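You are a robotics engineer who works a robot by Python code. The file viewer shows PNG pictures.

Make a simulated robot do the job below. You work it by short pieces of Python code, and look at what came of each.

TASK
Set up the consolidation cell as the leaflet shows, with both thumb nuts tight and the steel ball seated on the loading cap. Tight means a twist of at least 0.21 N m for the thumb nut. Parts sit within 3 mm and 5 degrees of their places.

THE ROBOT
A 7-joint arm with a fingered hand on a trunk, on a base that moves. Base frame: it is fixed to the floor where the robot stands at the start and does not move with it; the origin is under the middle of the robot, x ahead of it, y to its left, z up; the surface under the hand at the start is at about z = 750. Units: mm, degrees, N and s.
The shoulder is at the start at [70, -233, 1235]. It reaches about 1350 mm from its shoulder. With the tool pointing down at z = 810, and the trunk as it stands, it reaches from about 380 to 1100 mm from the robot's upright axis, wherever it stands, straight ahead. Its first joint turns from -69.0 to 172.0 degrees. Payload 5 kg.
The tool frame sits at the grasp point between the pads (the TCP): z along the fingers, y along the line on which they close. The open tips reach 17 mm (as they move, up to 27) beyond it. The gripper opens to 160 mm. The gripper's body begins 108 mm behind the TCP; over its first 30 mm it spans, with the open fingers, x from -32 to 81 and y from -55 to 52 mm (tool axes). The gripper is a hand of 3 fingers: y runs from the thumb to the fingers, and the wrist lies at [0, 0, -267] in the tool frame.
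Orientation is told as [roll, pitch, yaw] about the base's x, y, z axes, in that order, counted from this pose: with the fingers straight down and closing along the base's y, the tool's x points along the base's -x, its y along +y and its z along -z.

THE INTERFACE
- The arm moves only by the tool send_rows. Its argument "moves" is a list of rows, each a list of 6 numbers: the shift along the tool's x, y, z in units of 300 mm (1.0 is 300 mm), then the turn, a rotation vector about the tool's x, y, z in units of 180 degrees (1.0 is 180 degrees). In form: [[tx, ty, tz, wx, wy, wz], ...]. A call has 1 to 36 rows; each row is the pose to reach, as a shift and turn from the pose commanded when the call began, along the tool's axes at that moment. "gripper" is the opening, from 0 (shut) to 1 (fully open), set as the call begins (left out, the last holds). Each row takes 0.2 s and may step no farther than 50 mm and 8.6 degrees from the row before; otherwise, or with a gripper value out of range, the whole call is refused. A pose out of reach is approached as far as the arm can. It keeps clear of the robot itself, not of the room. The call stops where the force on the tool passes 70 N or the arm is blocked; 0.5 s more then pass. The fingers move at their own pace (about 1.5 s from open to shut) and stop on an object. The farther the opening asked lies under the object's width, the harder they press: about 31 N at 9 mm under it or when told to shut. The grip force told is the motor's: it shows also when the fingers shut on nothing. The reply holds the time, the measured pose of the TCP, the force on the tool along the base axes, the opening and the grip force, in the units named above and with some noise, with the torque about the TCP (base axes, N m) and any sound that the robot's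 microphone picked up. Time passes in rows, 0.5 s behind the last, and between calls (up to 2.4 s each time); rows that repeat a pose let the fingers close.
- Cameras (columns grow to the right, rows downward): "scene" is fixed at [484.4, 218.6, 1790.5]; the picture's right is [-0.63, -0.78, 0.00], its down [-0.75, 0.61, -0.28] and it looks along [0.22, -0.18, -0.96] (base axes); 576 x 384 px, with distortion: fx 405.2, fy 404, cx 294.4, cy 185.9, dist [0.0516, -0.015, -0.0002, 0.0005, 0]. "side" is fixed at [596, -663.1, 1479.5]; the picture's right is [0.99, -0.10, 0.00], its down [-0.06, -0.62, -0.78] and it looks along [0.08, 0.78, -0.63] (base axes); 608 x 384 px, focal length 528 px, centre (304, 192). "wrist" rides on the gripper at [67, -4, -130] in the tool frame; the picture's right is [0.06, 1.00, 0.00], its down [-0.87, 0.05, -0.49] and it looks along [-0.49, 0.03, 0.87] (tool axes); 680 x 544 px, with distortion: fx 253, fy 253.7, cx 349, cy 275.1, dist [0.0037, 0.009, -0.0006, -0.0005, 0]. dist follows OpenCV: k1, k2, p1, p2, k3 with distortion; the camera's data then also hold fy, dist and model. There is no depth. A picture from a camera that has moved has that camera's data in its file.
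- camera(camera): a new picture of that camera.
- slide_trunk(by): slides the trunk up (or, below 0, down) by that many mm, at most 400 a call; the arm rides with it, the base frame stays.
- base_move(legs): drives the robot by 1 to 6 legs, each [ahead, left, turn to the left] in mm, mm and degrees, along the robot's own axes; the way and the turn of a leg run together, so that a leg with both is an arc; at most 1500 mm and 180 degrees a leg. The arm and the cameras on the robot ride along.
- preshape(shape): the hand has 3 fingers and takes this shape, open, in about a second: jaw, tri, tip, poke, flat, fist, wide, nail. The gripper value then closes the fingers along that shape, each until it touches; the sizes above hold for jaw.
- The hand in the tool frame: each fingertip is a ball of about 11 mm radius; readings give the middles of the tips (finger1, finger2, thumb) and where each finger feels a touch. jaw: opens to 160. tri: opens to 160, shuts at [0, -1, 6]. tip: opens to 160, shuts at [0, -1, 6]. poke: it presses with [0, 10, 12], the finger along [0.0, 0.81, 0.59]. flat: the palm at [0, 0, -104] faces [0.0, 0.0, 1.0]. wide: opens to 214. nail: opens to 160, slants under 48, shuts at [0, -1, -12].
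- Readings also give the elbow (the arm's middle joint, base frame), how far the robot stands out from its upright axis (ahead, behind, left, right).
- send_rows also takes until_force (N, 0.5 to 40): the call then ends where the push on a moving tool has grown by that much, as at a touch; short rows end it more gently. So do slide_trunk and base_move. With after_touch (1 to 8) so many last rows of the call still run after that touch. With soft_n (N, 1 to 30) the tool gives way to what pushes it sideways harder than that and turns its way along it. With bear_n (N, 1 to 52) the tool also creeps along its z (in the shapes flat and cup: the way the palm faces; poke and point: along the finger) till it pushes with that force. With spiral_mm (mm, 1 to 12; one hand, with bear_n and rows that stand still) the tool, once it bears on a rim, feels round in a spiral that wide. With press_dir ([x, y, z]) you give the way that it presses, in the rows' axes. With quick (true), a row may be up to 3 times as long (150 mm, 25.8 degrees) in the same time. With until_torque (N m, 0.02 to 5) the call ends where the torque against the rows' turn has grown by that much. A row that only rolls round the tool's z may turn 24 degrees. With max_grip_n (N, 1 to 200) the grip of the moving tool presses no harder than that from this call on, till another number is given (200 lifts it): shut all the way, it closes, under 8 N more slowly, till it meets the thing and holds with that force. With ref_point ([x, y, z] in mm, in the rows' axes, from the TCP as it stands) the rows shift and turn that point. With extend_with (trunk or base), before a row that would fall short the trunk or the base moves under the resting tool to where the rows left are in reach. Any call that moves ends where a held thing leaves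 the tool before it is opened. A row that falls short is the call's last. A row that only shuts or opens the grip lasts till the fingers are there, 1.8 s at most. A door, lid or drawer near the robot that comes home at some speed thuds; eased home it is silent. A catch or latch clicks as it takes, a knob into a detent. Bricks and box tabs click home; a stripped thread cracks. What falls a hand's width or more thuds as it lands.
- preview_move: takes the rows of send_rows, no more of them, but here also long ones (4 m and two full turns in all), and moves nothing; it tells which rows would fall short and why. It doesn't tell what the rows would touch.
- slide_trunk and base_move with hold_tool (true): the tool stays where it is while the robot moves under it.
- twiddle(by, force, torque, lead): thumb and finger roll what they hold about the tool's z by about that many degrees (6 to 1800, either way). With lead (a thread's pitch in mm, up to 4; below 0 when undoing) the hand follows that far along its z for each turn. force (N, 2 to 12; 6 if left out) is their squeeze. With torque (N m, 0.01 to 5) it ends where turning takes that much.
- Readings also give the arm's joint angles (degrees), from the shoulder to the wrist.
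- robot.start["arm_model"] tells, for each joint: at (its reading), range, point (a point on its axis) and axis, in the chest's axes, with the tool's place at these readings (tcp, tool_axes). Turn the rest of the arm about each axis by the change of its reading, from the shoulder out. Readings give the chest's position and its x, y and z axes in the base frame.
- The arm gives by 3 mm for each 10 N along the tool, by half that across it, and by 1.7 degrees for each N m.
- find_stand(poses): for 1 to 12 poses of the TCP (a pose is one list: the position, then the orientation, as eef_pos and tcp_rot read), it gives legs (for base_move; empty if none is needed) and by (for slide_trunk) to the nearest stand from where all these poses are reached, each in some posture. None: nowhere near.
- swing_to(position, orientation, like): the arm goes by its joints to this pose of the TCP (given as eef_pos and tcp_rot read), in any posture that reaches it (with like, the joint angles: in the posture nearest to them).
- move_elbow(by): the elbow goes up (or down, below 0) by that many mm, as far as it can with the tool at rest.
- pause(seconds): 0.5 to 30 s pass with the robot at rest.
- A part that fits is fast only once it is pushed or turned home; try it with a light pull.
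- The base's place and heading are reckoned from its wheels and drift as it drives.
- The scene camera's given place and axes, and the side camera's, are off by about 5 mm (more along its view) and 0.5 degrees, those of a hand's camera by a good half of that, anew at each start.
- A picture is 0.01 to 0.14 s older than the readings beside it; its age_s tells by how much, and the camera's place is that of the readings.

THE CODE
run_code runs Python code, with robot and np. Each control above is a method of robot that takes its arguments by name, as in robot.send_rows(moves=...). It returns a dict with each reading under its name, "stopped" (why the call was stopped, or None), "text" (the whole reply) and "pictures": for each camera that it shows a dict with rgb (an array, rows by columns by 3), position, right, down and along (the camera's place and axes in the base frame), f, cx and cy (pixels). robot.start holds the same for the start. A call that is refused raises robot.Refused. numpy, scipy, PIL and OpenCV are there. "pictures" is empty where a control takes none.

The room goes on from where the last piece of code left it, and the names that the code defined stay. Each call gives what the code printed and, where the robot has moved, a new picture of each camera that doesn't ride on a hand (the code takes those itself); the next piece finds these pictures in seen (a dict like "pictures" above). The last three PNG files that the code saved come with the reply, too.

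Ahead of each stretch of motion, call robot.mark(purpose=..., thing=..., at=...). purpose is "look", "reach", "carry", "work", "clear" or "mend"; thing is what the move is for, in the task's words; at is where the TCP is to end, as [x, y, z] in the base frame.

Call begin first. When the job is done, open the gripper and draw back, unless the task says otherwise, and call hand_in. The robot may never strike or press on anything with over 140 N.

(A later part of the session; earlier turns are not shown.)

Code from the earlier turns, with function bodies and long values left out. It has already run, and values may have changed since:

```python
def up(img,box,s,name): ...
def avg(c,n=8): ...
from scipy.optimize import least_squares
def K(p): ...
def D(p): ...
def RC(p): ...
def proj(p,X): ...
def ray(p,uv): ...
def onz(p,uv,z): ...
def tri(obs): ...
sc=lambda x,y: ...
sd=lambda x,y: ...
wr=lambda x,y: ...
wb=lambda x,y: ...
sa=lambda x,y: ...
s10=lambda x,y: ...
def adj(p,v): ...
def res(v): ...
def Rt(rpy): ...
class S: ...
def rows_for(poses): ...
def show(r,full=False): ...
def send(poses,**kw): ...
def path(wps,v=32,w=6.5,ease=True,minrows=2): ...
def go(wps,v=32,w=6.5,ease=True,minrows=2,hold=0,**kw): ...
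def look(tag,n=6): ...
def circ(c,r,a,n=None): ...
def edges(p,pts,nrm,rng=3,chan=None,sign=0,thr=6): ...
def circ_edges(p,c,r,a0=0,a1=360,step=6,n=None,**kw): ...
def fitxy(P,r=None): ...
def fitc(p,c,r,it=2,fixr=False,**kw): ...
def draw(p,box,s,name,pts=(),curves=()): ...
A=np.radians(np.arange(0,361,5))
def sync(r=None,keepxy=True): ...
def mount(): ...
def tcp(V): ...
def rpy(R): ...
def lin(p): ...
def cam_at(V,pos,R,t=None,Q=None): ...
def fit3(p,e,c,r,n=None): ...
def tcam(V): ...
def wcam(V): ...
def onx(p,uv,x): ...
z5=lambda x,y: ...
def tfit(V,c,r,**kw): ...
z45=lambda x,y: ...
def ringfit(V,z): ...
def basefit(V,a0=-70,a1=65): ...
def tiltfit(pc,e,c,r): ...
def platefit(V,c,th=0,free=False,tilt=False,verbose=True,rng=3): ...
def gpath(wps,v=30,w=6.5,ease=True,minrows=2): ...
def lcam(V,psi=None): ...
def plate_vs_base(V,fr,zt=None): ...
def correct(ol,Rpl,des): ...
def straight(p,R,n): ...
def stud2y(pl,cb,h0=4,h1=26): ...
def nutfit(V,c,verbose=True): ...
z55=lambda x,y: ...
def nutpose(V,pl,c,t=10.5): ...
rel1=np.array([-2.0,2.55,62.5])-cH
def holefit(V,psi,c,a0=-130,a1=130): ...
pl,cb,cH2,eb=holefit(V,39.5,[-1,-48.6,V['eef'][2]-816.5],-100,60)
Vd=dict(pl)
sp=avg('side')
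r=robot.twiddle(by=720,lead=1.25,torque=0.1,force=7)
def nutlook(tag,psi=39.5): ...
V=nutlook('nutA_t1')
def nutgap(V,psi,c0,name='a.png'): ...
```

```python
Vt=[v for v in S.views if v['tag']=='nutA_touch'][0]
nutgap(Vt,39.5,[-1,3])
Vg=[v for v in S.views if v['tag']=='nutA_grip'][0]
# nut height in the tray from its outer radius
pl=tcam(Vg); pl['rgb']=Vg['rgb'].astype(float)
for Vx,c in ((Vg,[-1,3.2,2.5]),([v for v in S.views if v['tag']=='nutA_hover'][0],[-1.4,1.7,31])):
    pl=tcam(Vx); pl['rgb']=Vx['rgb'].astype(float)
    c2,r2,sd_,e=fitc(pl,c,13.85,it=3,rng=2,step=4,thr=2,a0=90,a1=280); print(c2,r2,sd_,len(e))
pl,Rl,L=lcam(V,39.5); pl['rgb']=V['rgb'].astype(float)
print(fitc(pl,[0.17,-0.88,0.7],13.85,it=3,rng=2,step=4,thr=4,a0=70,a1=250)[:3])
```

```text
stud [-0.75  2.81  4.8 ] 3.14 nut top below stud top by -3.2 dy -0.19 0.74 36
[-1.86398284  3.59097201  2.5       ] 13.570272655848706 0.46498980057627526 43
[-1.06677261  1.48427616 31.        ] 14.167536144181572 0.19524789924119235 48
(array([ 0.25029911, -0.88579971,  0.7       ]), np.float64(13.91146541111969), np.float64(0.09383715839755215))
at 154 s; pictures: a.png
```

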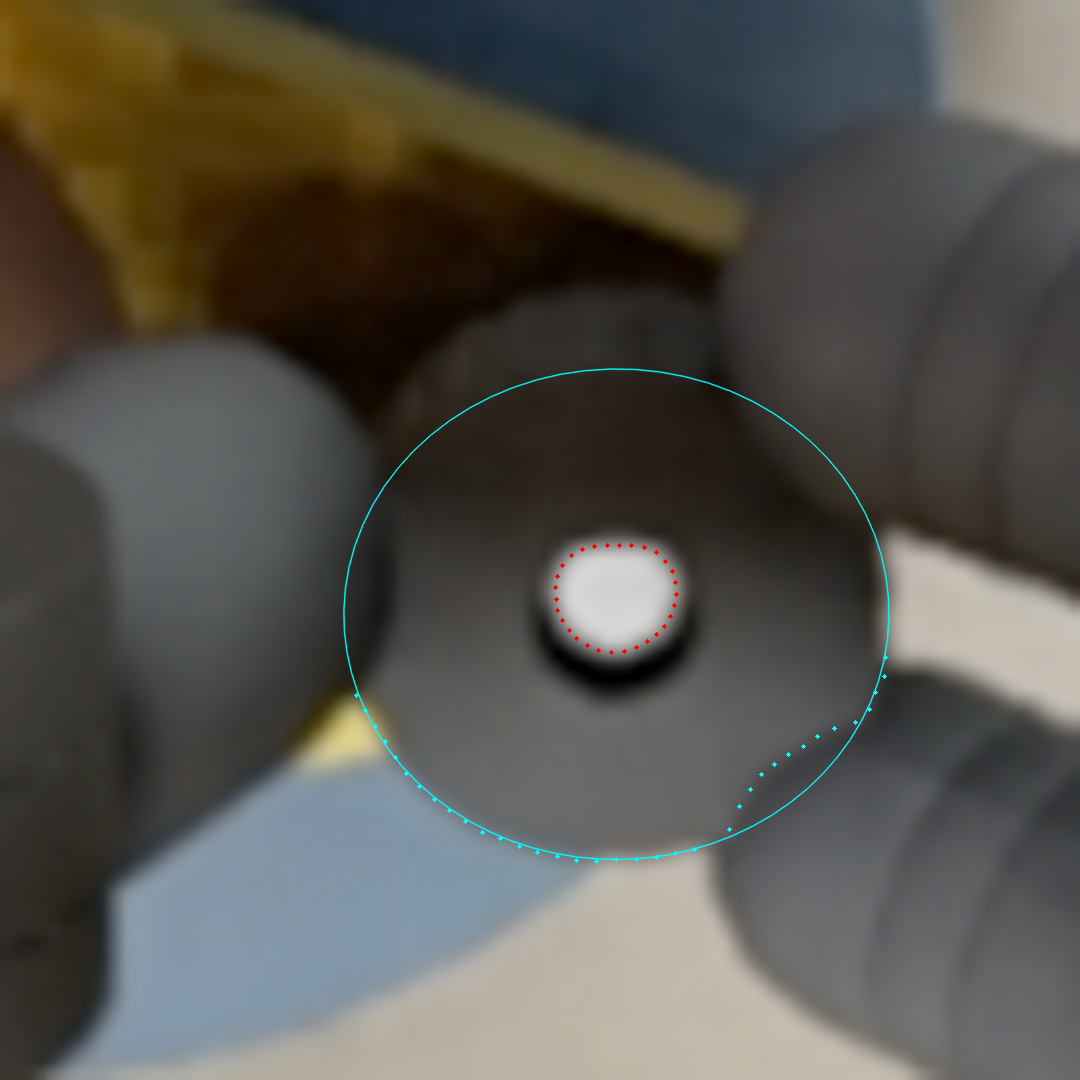

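```python
r=robot.twiddle(by=360,torque=0.1,force=7); show(r); print(r['elbow'])
V=nutlook('nutA_t2')
cs,g=nutgap(V,39.5,[0,-1],'b.png')
```

```text
time_s: 166.3 | eef_pos: [667.8, 40.7, 834.6] | tcp_rot: [0.2, -0.5, 30.5] | contact_force: [3.1, -0.7, -2.2] | mean force: [1.2, 0.12, -0.12] | moment: [0.05, -0.06, 0.09] | width: 24.9 | grasp_force: 0.1 | shape: tip | fingertips: [[15.0, 22.7, 7.0], [-14.6, 23.0, 5.7], [0.1, -26.5, 6.2]] | touch: [-, -, [6.9, -29.1, 18.9]] | joint angles: [93.2, 19.0, -96.4, 108.2, -83.6, 0.5, 58.7] | fingers rolled: 2.0 | strokes: 2 | stopped: the twist at the wrist rose to the torque asked for
[609.9, -381.3, 1244.1]
stud [ 2.11 -0.52  0.6 ] 3.18 nut top below stud top by -0.89 dy -0.02 0.14 34
at 166 s; pictures: scene, side, a.png, b.png
```

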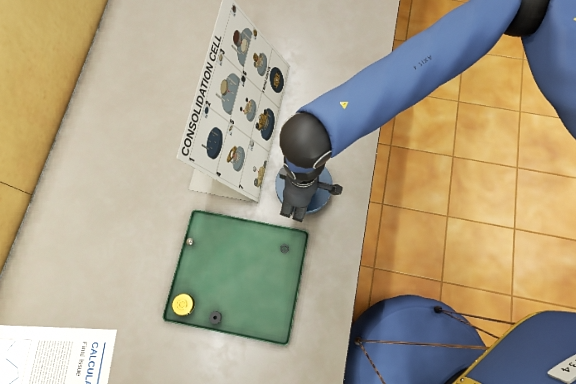

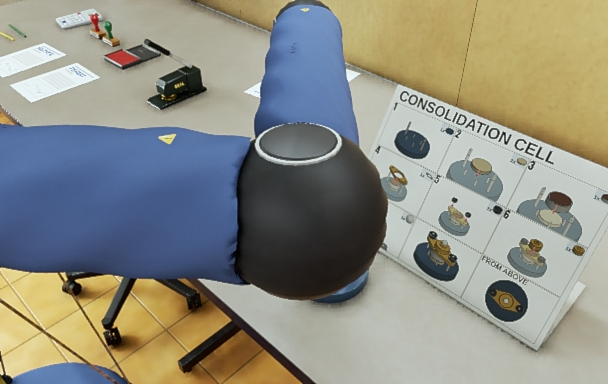

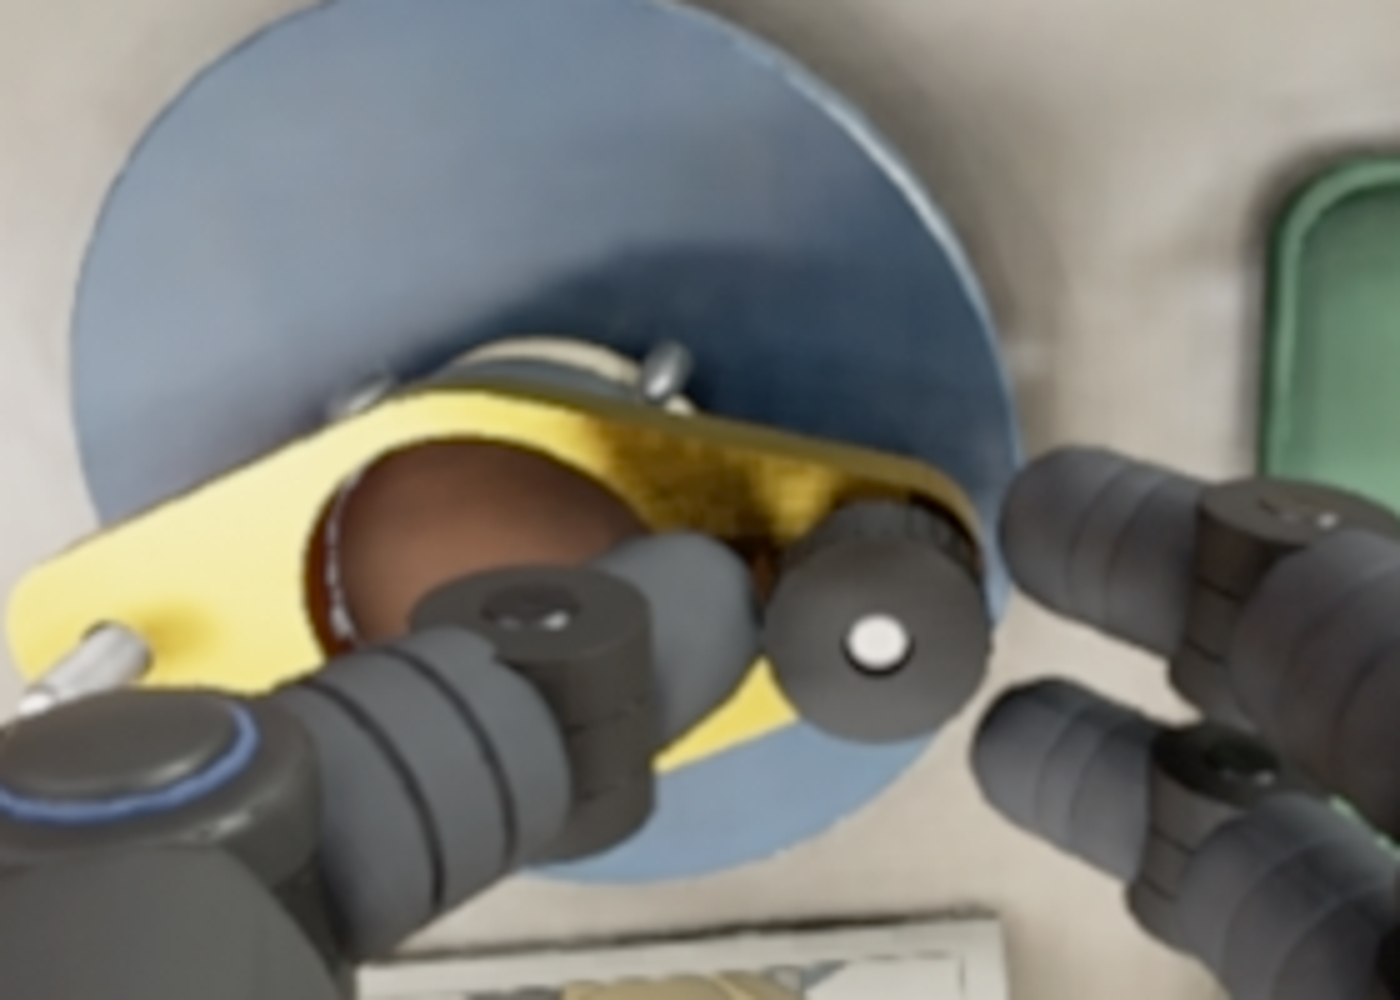

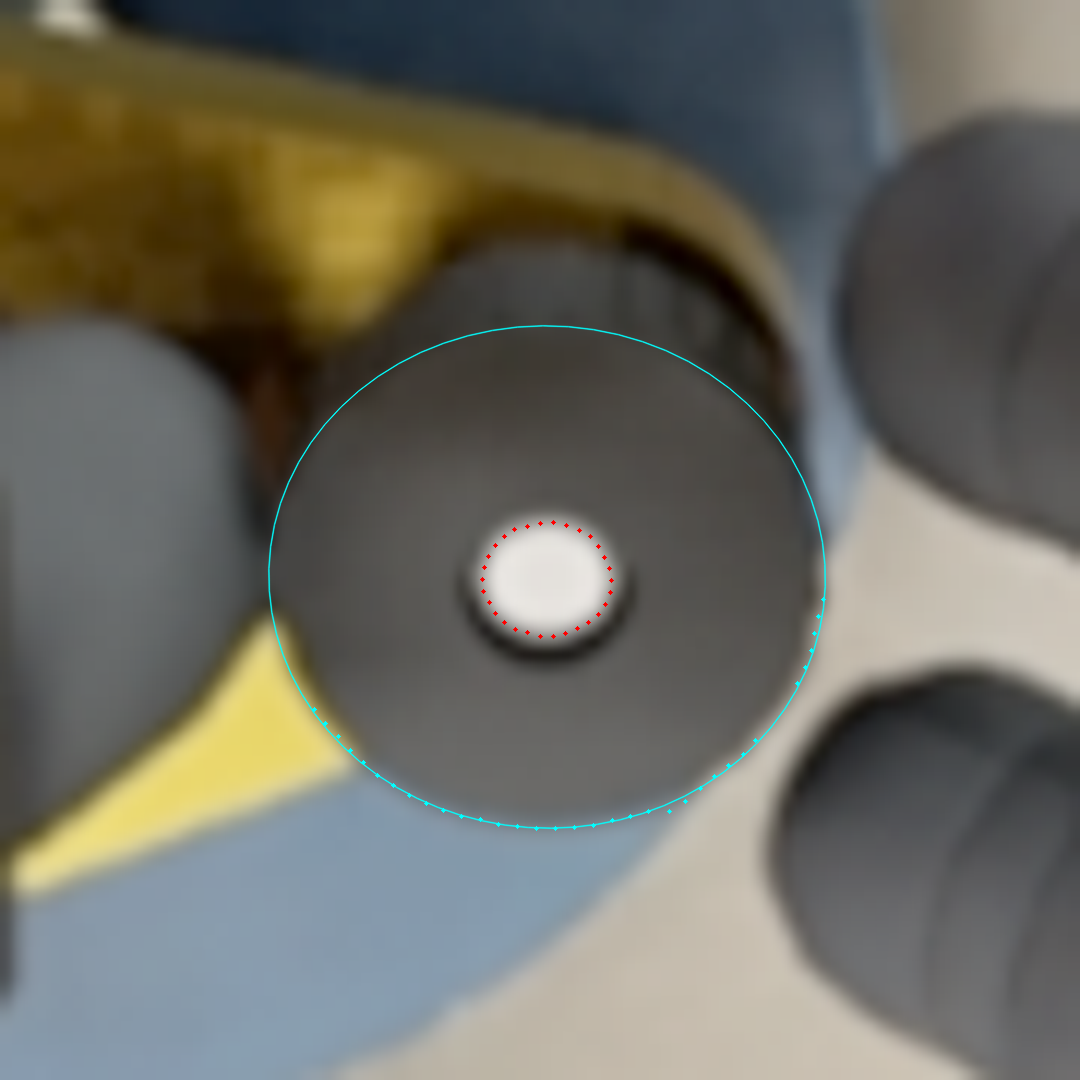

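```python
pl,cb,cH2,eb=holefit(V,39.5,[2,-52.2,17.6],-110,25)
Vp=[v for v in S.views if v['tag']=='nutA_t1'][0]
holefit(Vp,39.5,[0.2,-52.6,19.2],-110,35)
S.pos=np.array(S.last['eef_pos'],float); S.R=Rt(S.last['tcp_rot']); S.yaw=S.last['tcp_rot'][2]
NUT=S.pos+Rt([0,0,39.5])@np.array([cs[0],cs[1],0]); print(NUT)
def about(N,yaw,z,off=(-0.5,1.5)):
    R=Rt([0,0,yaw]); p=N-R@np.array([off[0],off[1],0]); p[2]=z; return p,R
ps=[about(NUT,31,837.8),about(NUT,33,838.0)]+[about(NUT,y,838.0) for y in np.linspace(33,200,21)[1:]]
print(robot.preview_move(moves=rows_for(ps))['text'])
```

```text
big hole [  2.04 -52.    17.6 ] 25.36 [  1.67 -52.35  18.47] 0.08 42
big hole [ -0.55 -52.73  19.2 ] 25.73 [  0.06 -52.29  17.82] 0.05 49
[666.49868239  38.95961072 834.6       ]
every row is in reach
fingertips at the last pose, as now bent (base frame): [[688.0, 24.0, 832.0], [660.0, 14.0, 833.0], [657.0, 65.0, 833.0]]
at 166 s; pictures: scene, side
```

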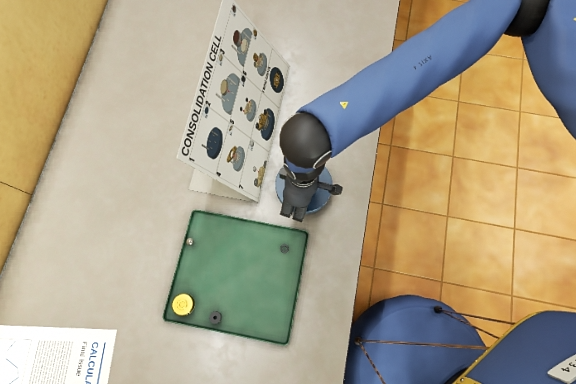

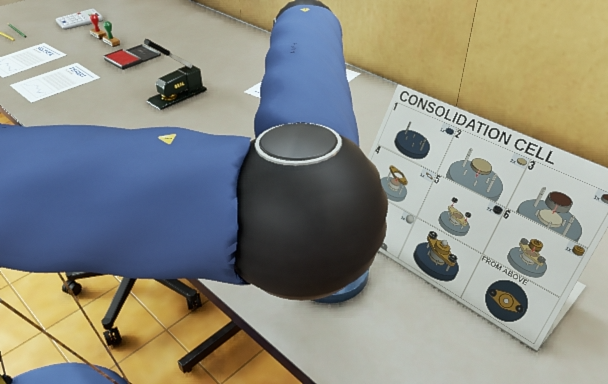

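```python
OFF=(-0.6,2.5); ZW=837.0
def arc(N,y0,y1,z0,z1=None,step=8.3):
    n=int(np.ceil(abs(y1-y0)/step)); z1=z0 if z1 is None else z1
    return [about(N,y0+(y1-y0)*u,z0+(z1-z0)*u,OFF) for u in np.arange(1,n+1)/n]
robot.mark(purpose='work',thing='thumb nut',at=[668,37,837])
ps=[(S.pos+[0,0,3.5],S.R)]+arc(NUT,30.5,105,839)+arc(NUT,105,130,839,ZW)
send(ps,gripper=29/160)
V=look('nutA_w1'); cs,g=nutgap(V,130,[-0.6,2.5],'a.png')
```

```text
time_s: 169.7 | eef_pos: [668.3, 40.8, 838.3] | tcp_rot: [0.3, 0.1, 129.9] | contact_force: [-0.3, 0.6, 0.0] | moment: [0.02, -0.03, -0.01] | width: 29.3 | grasp_force: 0.2 | shape: tip | fingertips: [[15.2, 25.4, 7.2], [-14.4, 24.9, 6.1], [0.4, -26.0, 4.7]] | joint angles: [108.9, 14.4, -116.7, 109.5, -63.9, 10.1, -36.7] | joints allow a turn about the tool's z of: [210.0, -140.0]
stud [-0.21  1.26  4.3 ] 3.17 nut top below stud top by -1.29 dy -0.05 0.33 27
at 170 s; pictures: scene, side, a.png
```

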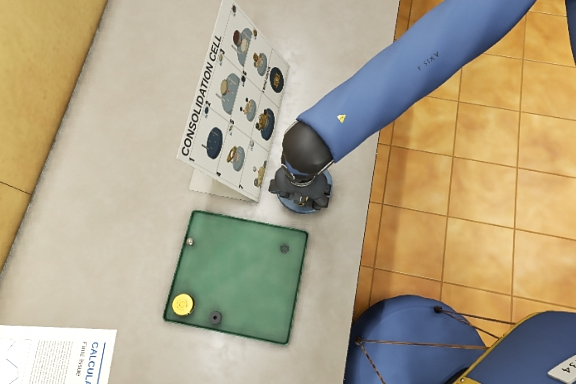

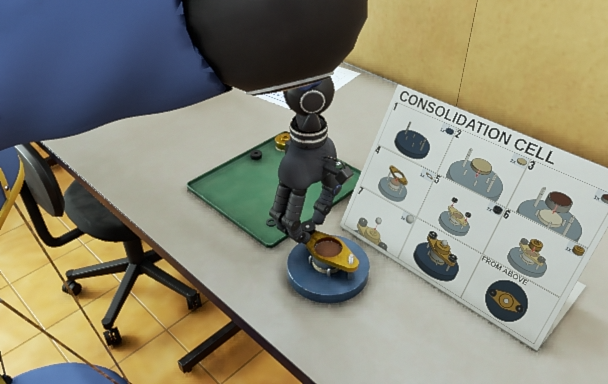

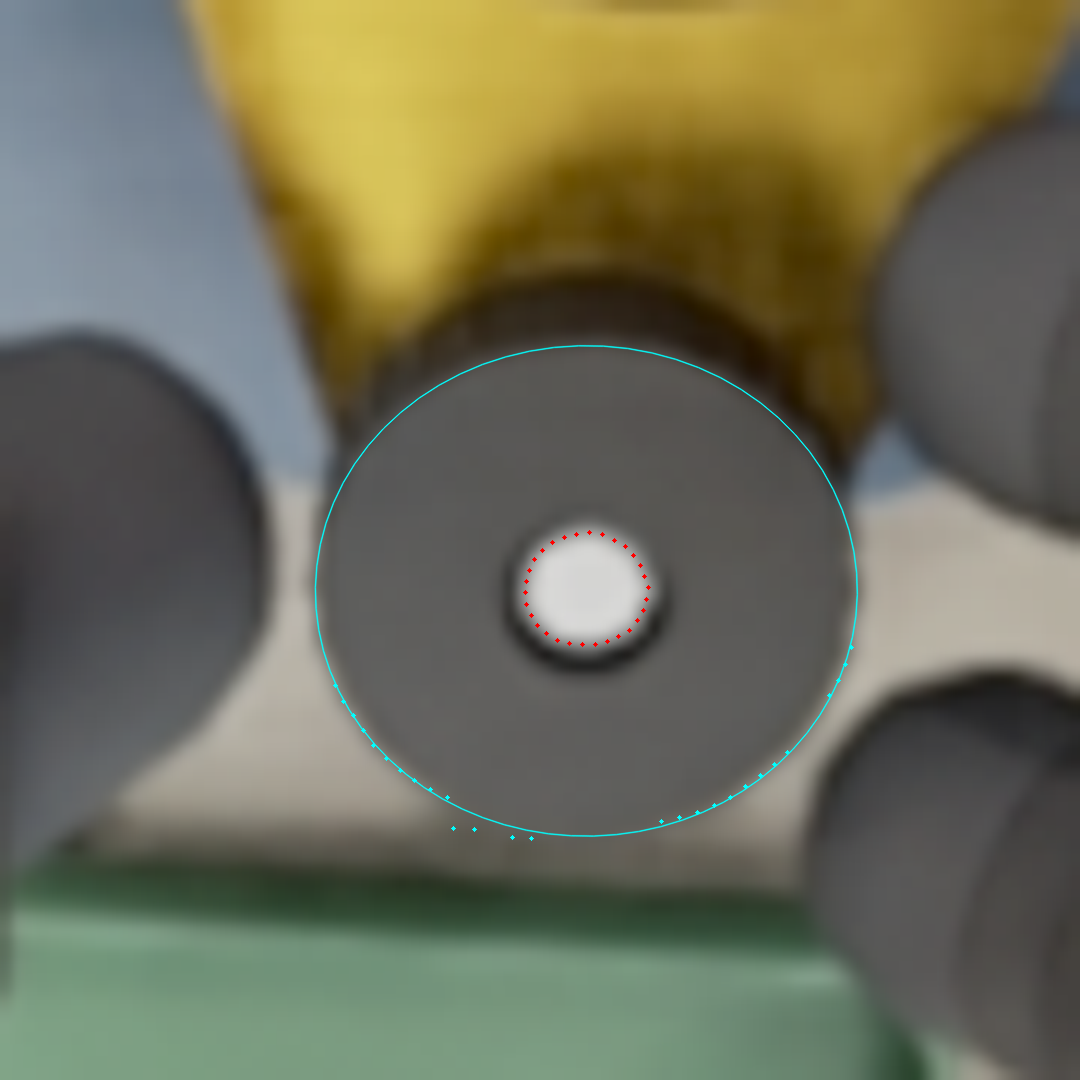

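```python
pl,cb,cH2,eb=holefit(V,130,[52,1.3,21],0,360)
NUT=S.pos+S.R@np.array([cs[0],cs[1],0]); print(NUT)
send([about(NUT,130,ZW,OFF)]*2,gripper=15.5/160)
r=send(arc(NUT,130,-45,ZW,ZW-0.4),until_torque=0.1)
V=look('nutA_w2'); yw=r['tcp_rot'][2]; cs,g=nutgap(V,yw,[-0.6,2.5],'a.png')
up(V['rgb'],(150,0,550,420),3,'b.png')
```

```text
big hole [51.13  2.18 21.  ] 25.6 [51.2   2.16 20.35] 0.06 120
[667.6956979   39.45826129 837.        ]
time_s: 170.6 | eef_pos: [668.9, 41.6, 836.7] | tcp_rot: [0.3, 0.1, 129.8] | contact_force: [0.5, 0.8, 0.3] | moment: [-0.02, 0.04, 0.01] | width: 21.7 | grasp_force: 21.7 | shape: tip | fingertips: [[14.8, 18.1, 5.2], [-14.9, 18.6, 5.7], [-0.4, -19.9, 4.2]] | touch: [[9.3, 11.9, 4.9], [-9.3, 14.7, 5.0], [0.5, -11.0, 3.7]] | joint angles: [108.8, 14.3, -116.7, 109.4, -63.9, 10.1, -36.7] | joints allow a turn about the tool's z of: [210.0, -140.0]
time_s: 175.6 | eef_pos: [662.9, 38.5, 837.3] | tcp_rot: [-0.1, 0.2, -45.0] | contact_force: [-2.0, 0.5, -0.1] | moment: [0.03, 0.02, 0.04] | width: 20.3 | grasp_force: 10.8 | shape: tip | fingertips: [[15.4, 18.6, 6.0], [-15.2, 19.4, 6.6], [-0.4, -19.9, 4.2]] | touch: [[9.1, 13.4, 6.5], [-9.9, 13.3, 6.1], [-1.1, -11.3, 4.2]] | joint angles: [104.9, 16.4, -111.3, 109.8, -69.4, 7.7, 137.2] | joints allow a turn about the tool's z of: [30.0, -320.0]
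stud [-0.25  2.43  3.3 ] 3.15 nut top below stud top by -0.15 dy -0.06 0.73 35
at 176 s; pictures: scene, side, a.png, b.png
```

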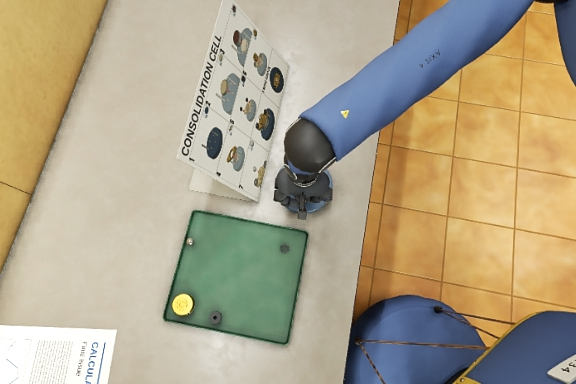

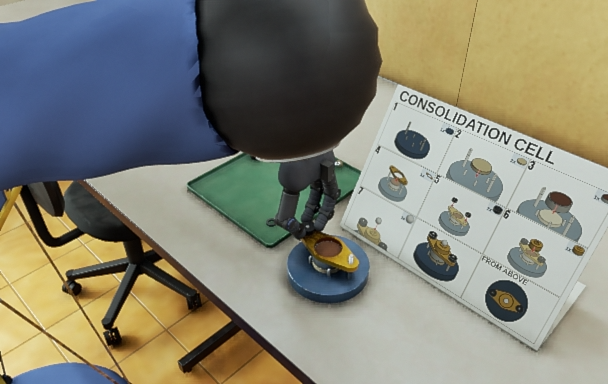

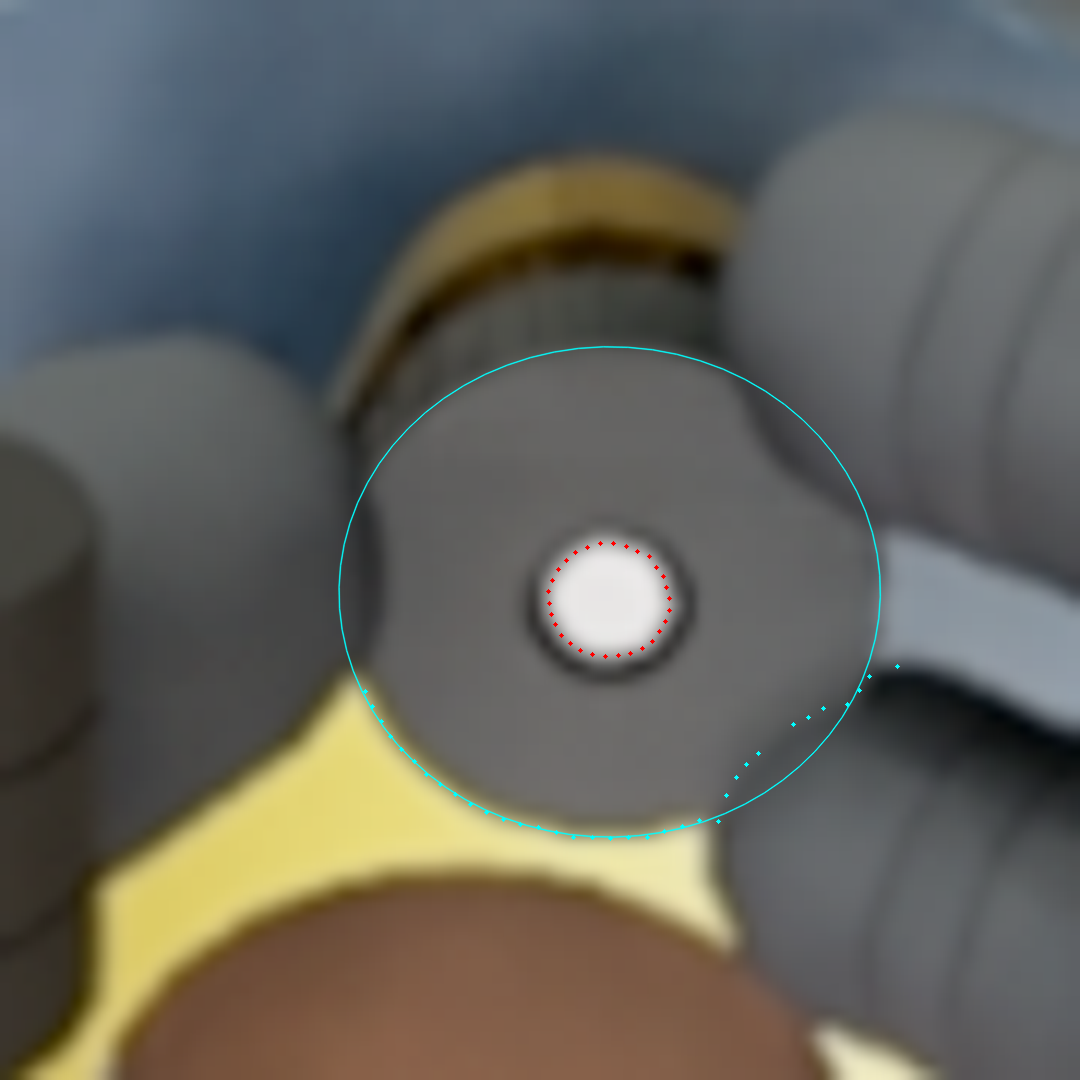

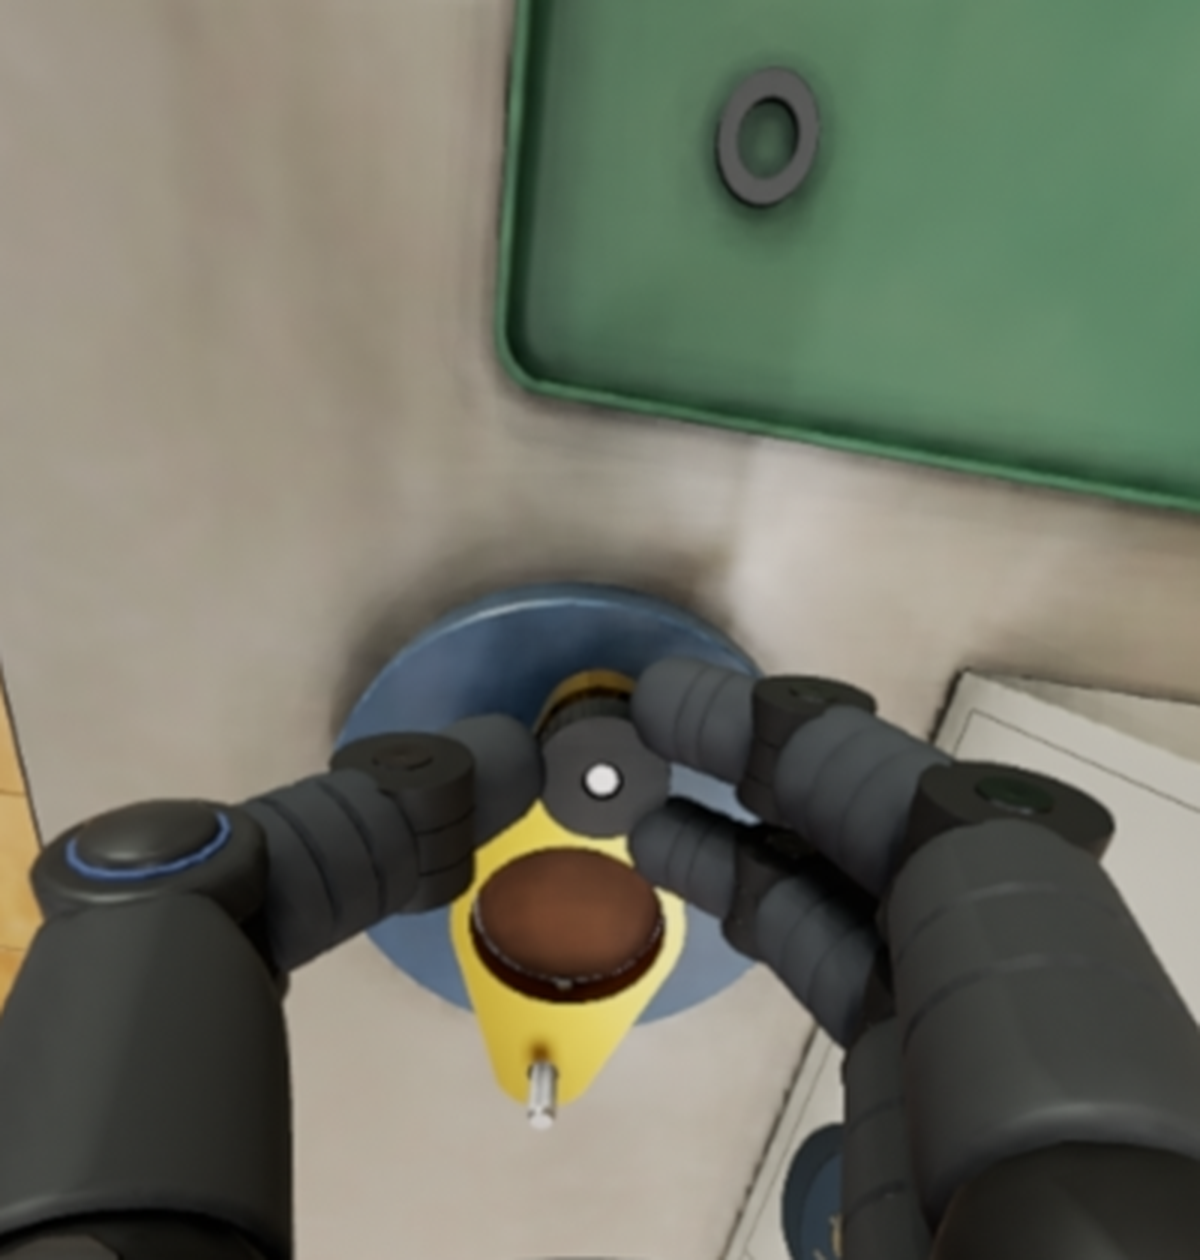

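```python
def rewind(N,y0,y1,zw):
    ps=[about(N,y0,S.pos[2]+0.7,OFF)]+arc(N,y0,y1-25,zw+2.2)+arc(N,y1-25,y1,zw+2.2,zw)
    send(ps,gripper=28/160)
def stroke(N,y0,y1,zw,tq,g=15.0,step=8.3):
    send([about(N,y0,zw,OFF)]*2,gripper=g/160)
    return send(arc(N,y0,y1,zw,zw-0.3,step),until_torque=tq)
NUT=np.array([667.3,39.3,837])
rewind(NUT,-45,130,836.6)
r=stroke(NUT,130,-45,836.6,0.1)
V=look('nutA_w3'); yw=r['tcp_rot'][2]; cs,g=nutgap(V,yw,[-0.6,2.5],'a.png')
up(V['rgb'],(150,0,550,420),3,'b.png')
```

```text
time_s: 181.7 | eef_pos: [668.7, 40.8, 837.4] | tcp_rot: [0.2, -0.1, 130.0] | contact_force: [-0.8, 0.1, -0.4] | moment: [-0.01, 0.02, 0.0] | width: 29.8 | grasp_force: 0.1 | shape: tip | fingertips: [[15.2, 25.4, 5.6], [-15.2, 24.5, 6.5], [0.6, -25.2, 3.6]] | joint angles: [117.1, 9.4, -128.3, 110.5, -50.4, 14.4, -33.1] | joints allow a turn about the tool's z of: [210.0, -140.0]
time_s: 182.9 | eef_pos: [669.6, 41.2, 837.7] | tcp_rot: [0.2, -0.1, 129.9] | contact_force: [1.7, 0.0, 0.0] | mean force: [0.66, 0.21, 0.21] | moment: [-0.05, 0.01, 0.01] | width: 21.2 | grasp_force: 22.3 | shape: tip | fingertips: [[15.2, 16.7, 4.3], [-14.2, 18.2, 4.9], [0.2, -19.8, 3.1]] | touch: [[8.4, 12.7, 4.8], [-10.0, 12.3, 4.9], [-0.7, -10.5, 3.8]] | joint angles: [117.1, 9.4, -128.3, 110.5, -50.4, 14.3, -33.0] | joints allow a turn about the tool's z of: [210.0, -140.0]
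time_s: 188.2 | eef_pos: [665.1, 39.4, 837.7] | tcp_rot: [0.1, 0.3, -45.0] | contact_force: [-0.3, 1.6, 0.7] | moment: [0.0, 0.0, 0.0] | width: 19.7 | grasp_force: 16.4 | shape: tip | fingertips: [[15.2, 16.7, 4.3], [-14.9, 18.5, 4.1], [-0.6, -20.3, 4.0]] | touch: [[9.8, 13.0, 4.9], [-9.9, 12.2, 4.4], [-1.3, -11.6, 4.0]] | joint angles: [104.6, 16.6, -111.3, 109.8, -69.2, 7.4, 137.0] | joints allow a turn about the tool's z of: [30.0, -320.0]
stud [-0.71  2.29  3.7 ] 3.16 nut top below stud top by 0.27 dy 0.03 0.75 33
at 188 s; pictures: scene, side, a.png, b.png
```

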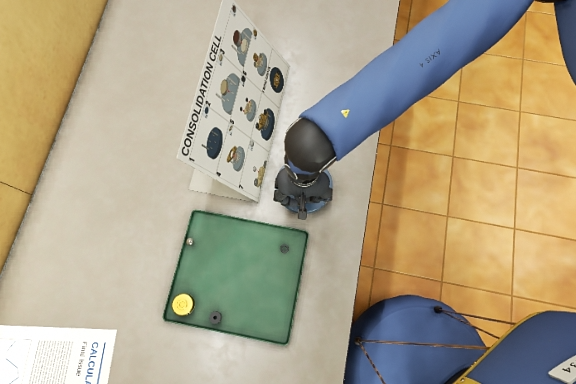

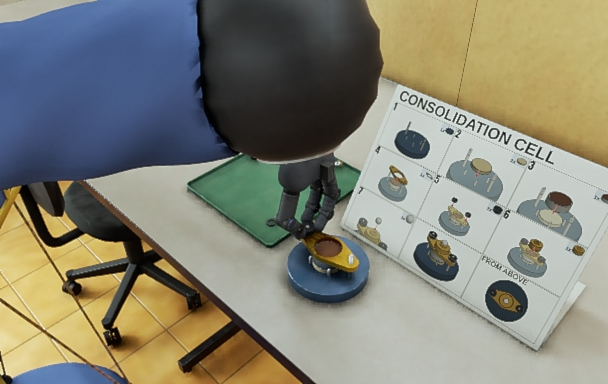

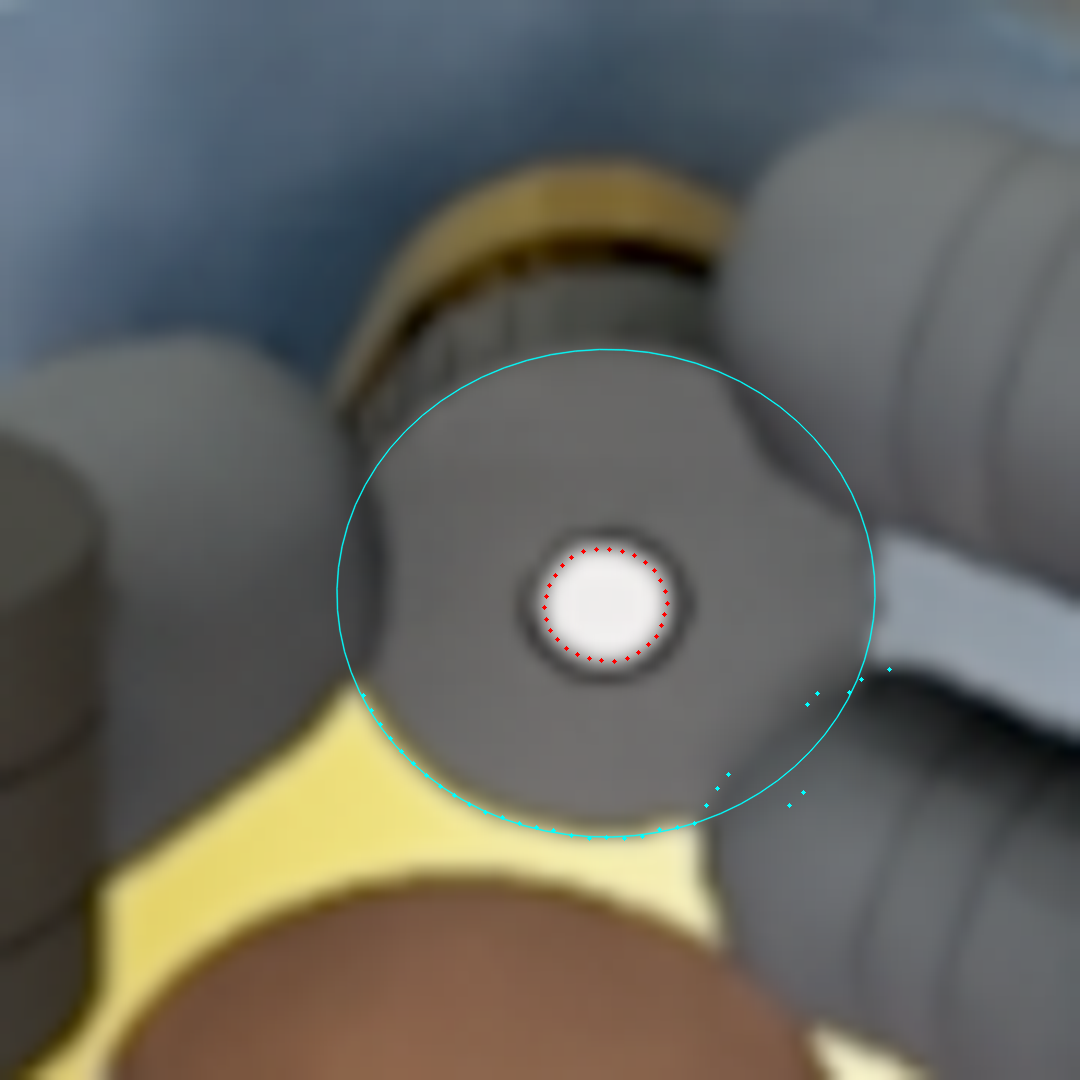

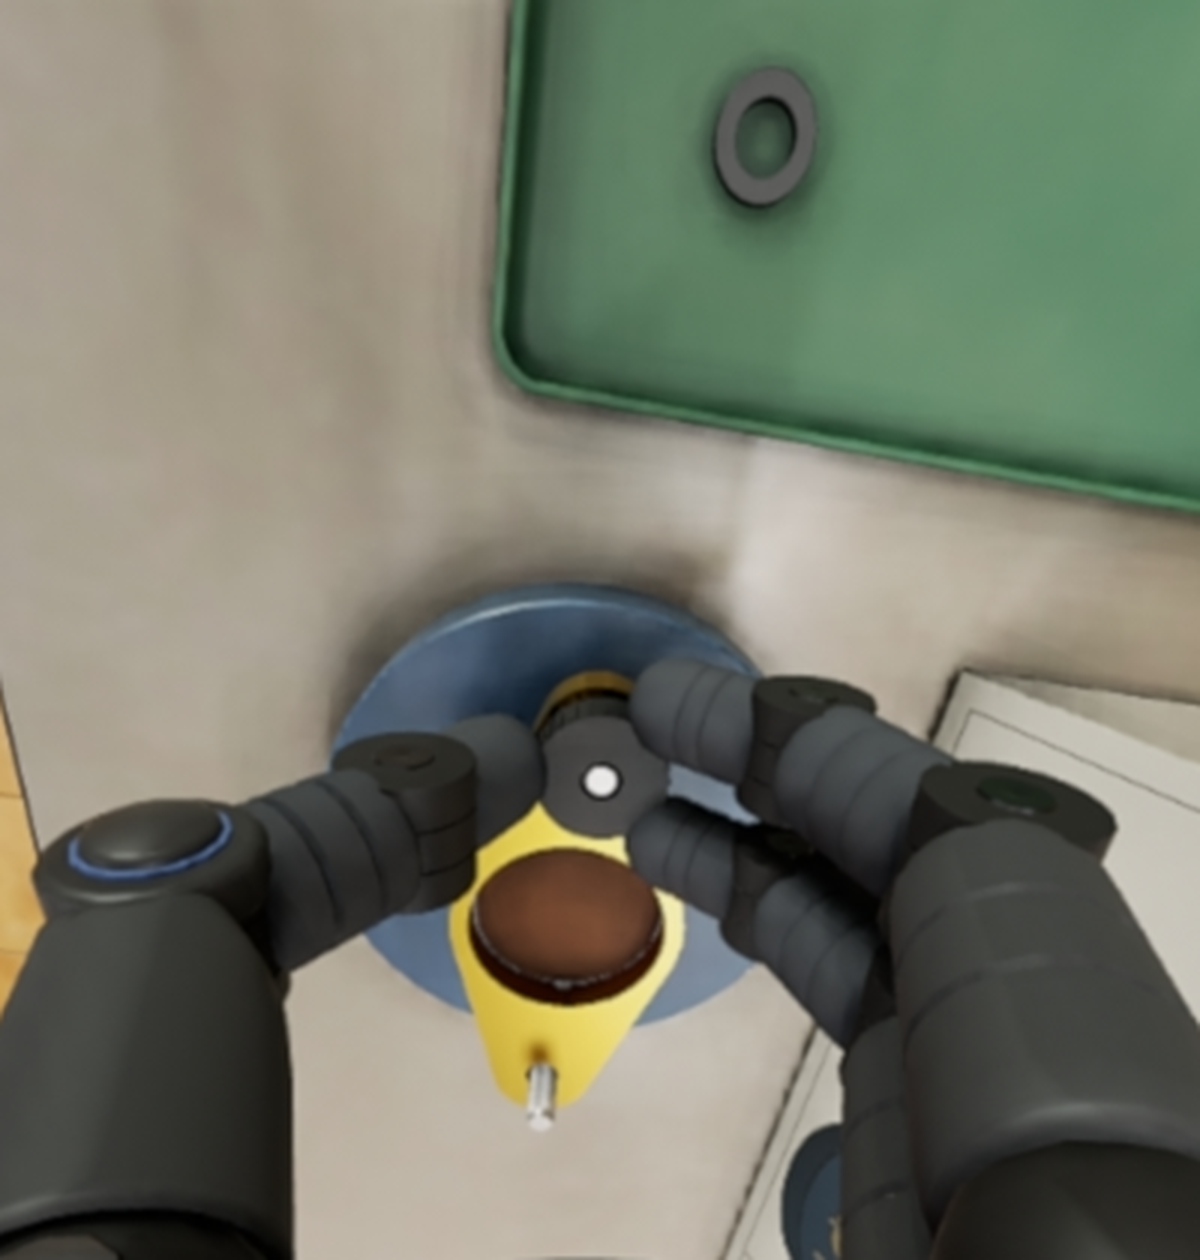

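```python
rewind(NUT,-45,130,836.0)
r=stroke(NUT,130,-45,836.0,0.1)
V=look('nutA_w4'); yw=r['tcp_rot'][2]; cs,g=nutgap(V,yw,[-0.6,2.5],'a.png')
up(V['rgb'],(150,0,550,420),3,'b.png')
```

```text
time_s: 194.7 | eef_pos: [669.1, 41.8, 836.6] | tcp_rot: [0.3, 0.0, 129.9] | contact_force: [0.2, -0.2, 0.7] | moment: [0.02, 0.0, 0.01] | width: 28.5 | grasp_force: 0.1 | shape: tip | fingertips: [[14.9, 25.7, 7.7], [-14.3, 25.0, 7.6], [-0.7, -26.0, 3.8]] | joint angles: [117.0, 9.4, -128.2, 110.5, -50.6, 14.2, -33.0] | joints allow a turn about the tool's z of: [210.0, -140.0]
time_s: 195.9 | eef_pos: [669.2, 41.8, 836.4] | tcp_rot: [0.3, 0.0, 129.9] | contact_force: [0.7, 0.1, -0.5] | mean force: [-0.02, 0.31, -0.09] | moment: [0.0, -0.01, 0.04] | width: 17.6 | grasp_force: 8.3 | shape: tip | fingertips: [[15.1, 17.6, 6.3], [-15.1, 19.7, 5.8], [-0.3, -21.3, 4.7]] | touch: [[8.8, 12.4, 4.9], [-11.4, 11.8, 5.8], [0.4, -10.6, 5.1]] | joint angles: [117.0, 9.4, -128.2, 110.5, -50.6, 14.2, -33.0] | joints allow a turn about the tool's z of: [210.0, -140.0]
time_s: 200.8 | eef_pos: [664.2, 39.1, 836.7] | tcp_rot: [0.2, 0.0, -45.0] | contact_force: [0.7, 1.3, -0.1] | moment: [0.0, 0.04, 0.04] | width: 17.2 | grasp_force: 7.4 | shape: tip | fingertips: [[15.1, 17.6, 6.3], [-15.1, 19.7, 5.8], [-0.3, -21.3, 4.7]] | touch: [[9.0, 12.2, 6.4], [-10.5, 12.3, 5.7], [0.1, -10.9, 4.7]] | joint angles: [105.0, 16.3, -111.4, 109.8, -69.3, 7.5, 137.3] | joints allow a turn about the tool's z of: [30.0, -320.0]
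stud [-0.12  1.9   2.7 ] 3.13 nut top below stud top by 0.99 dy -0.09 0.62 36
at 201 s; pictures: scene, side, a.png, b.png
```

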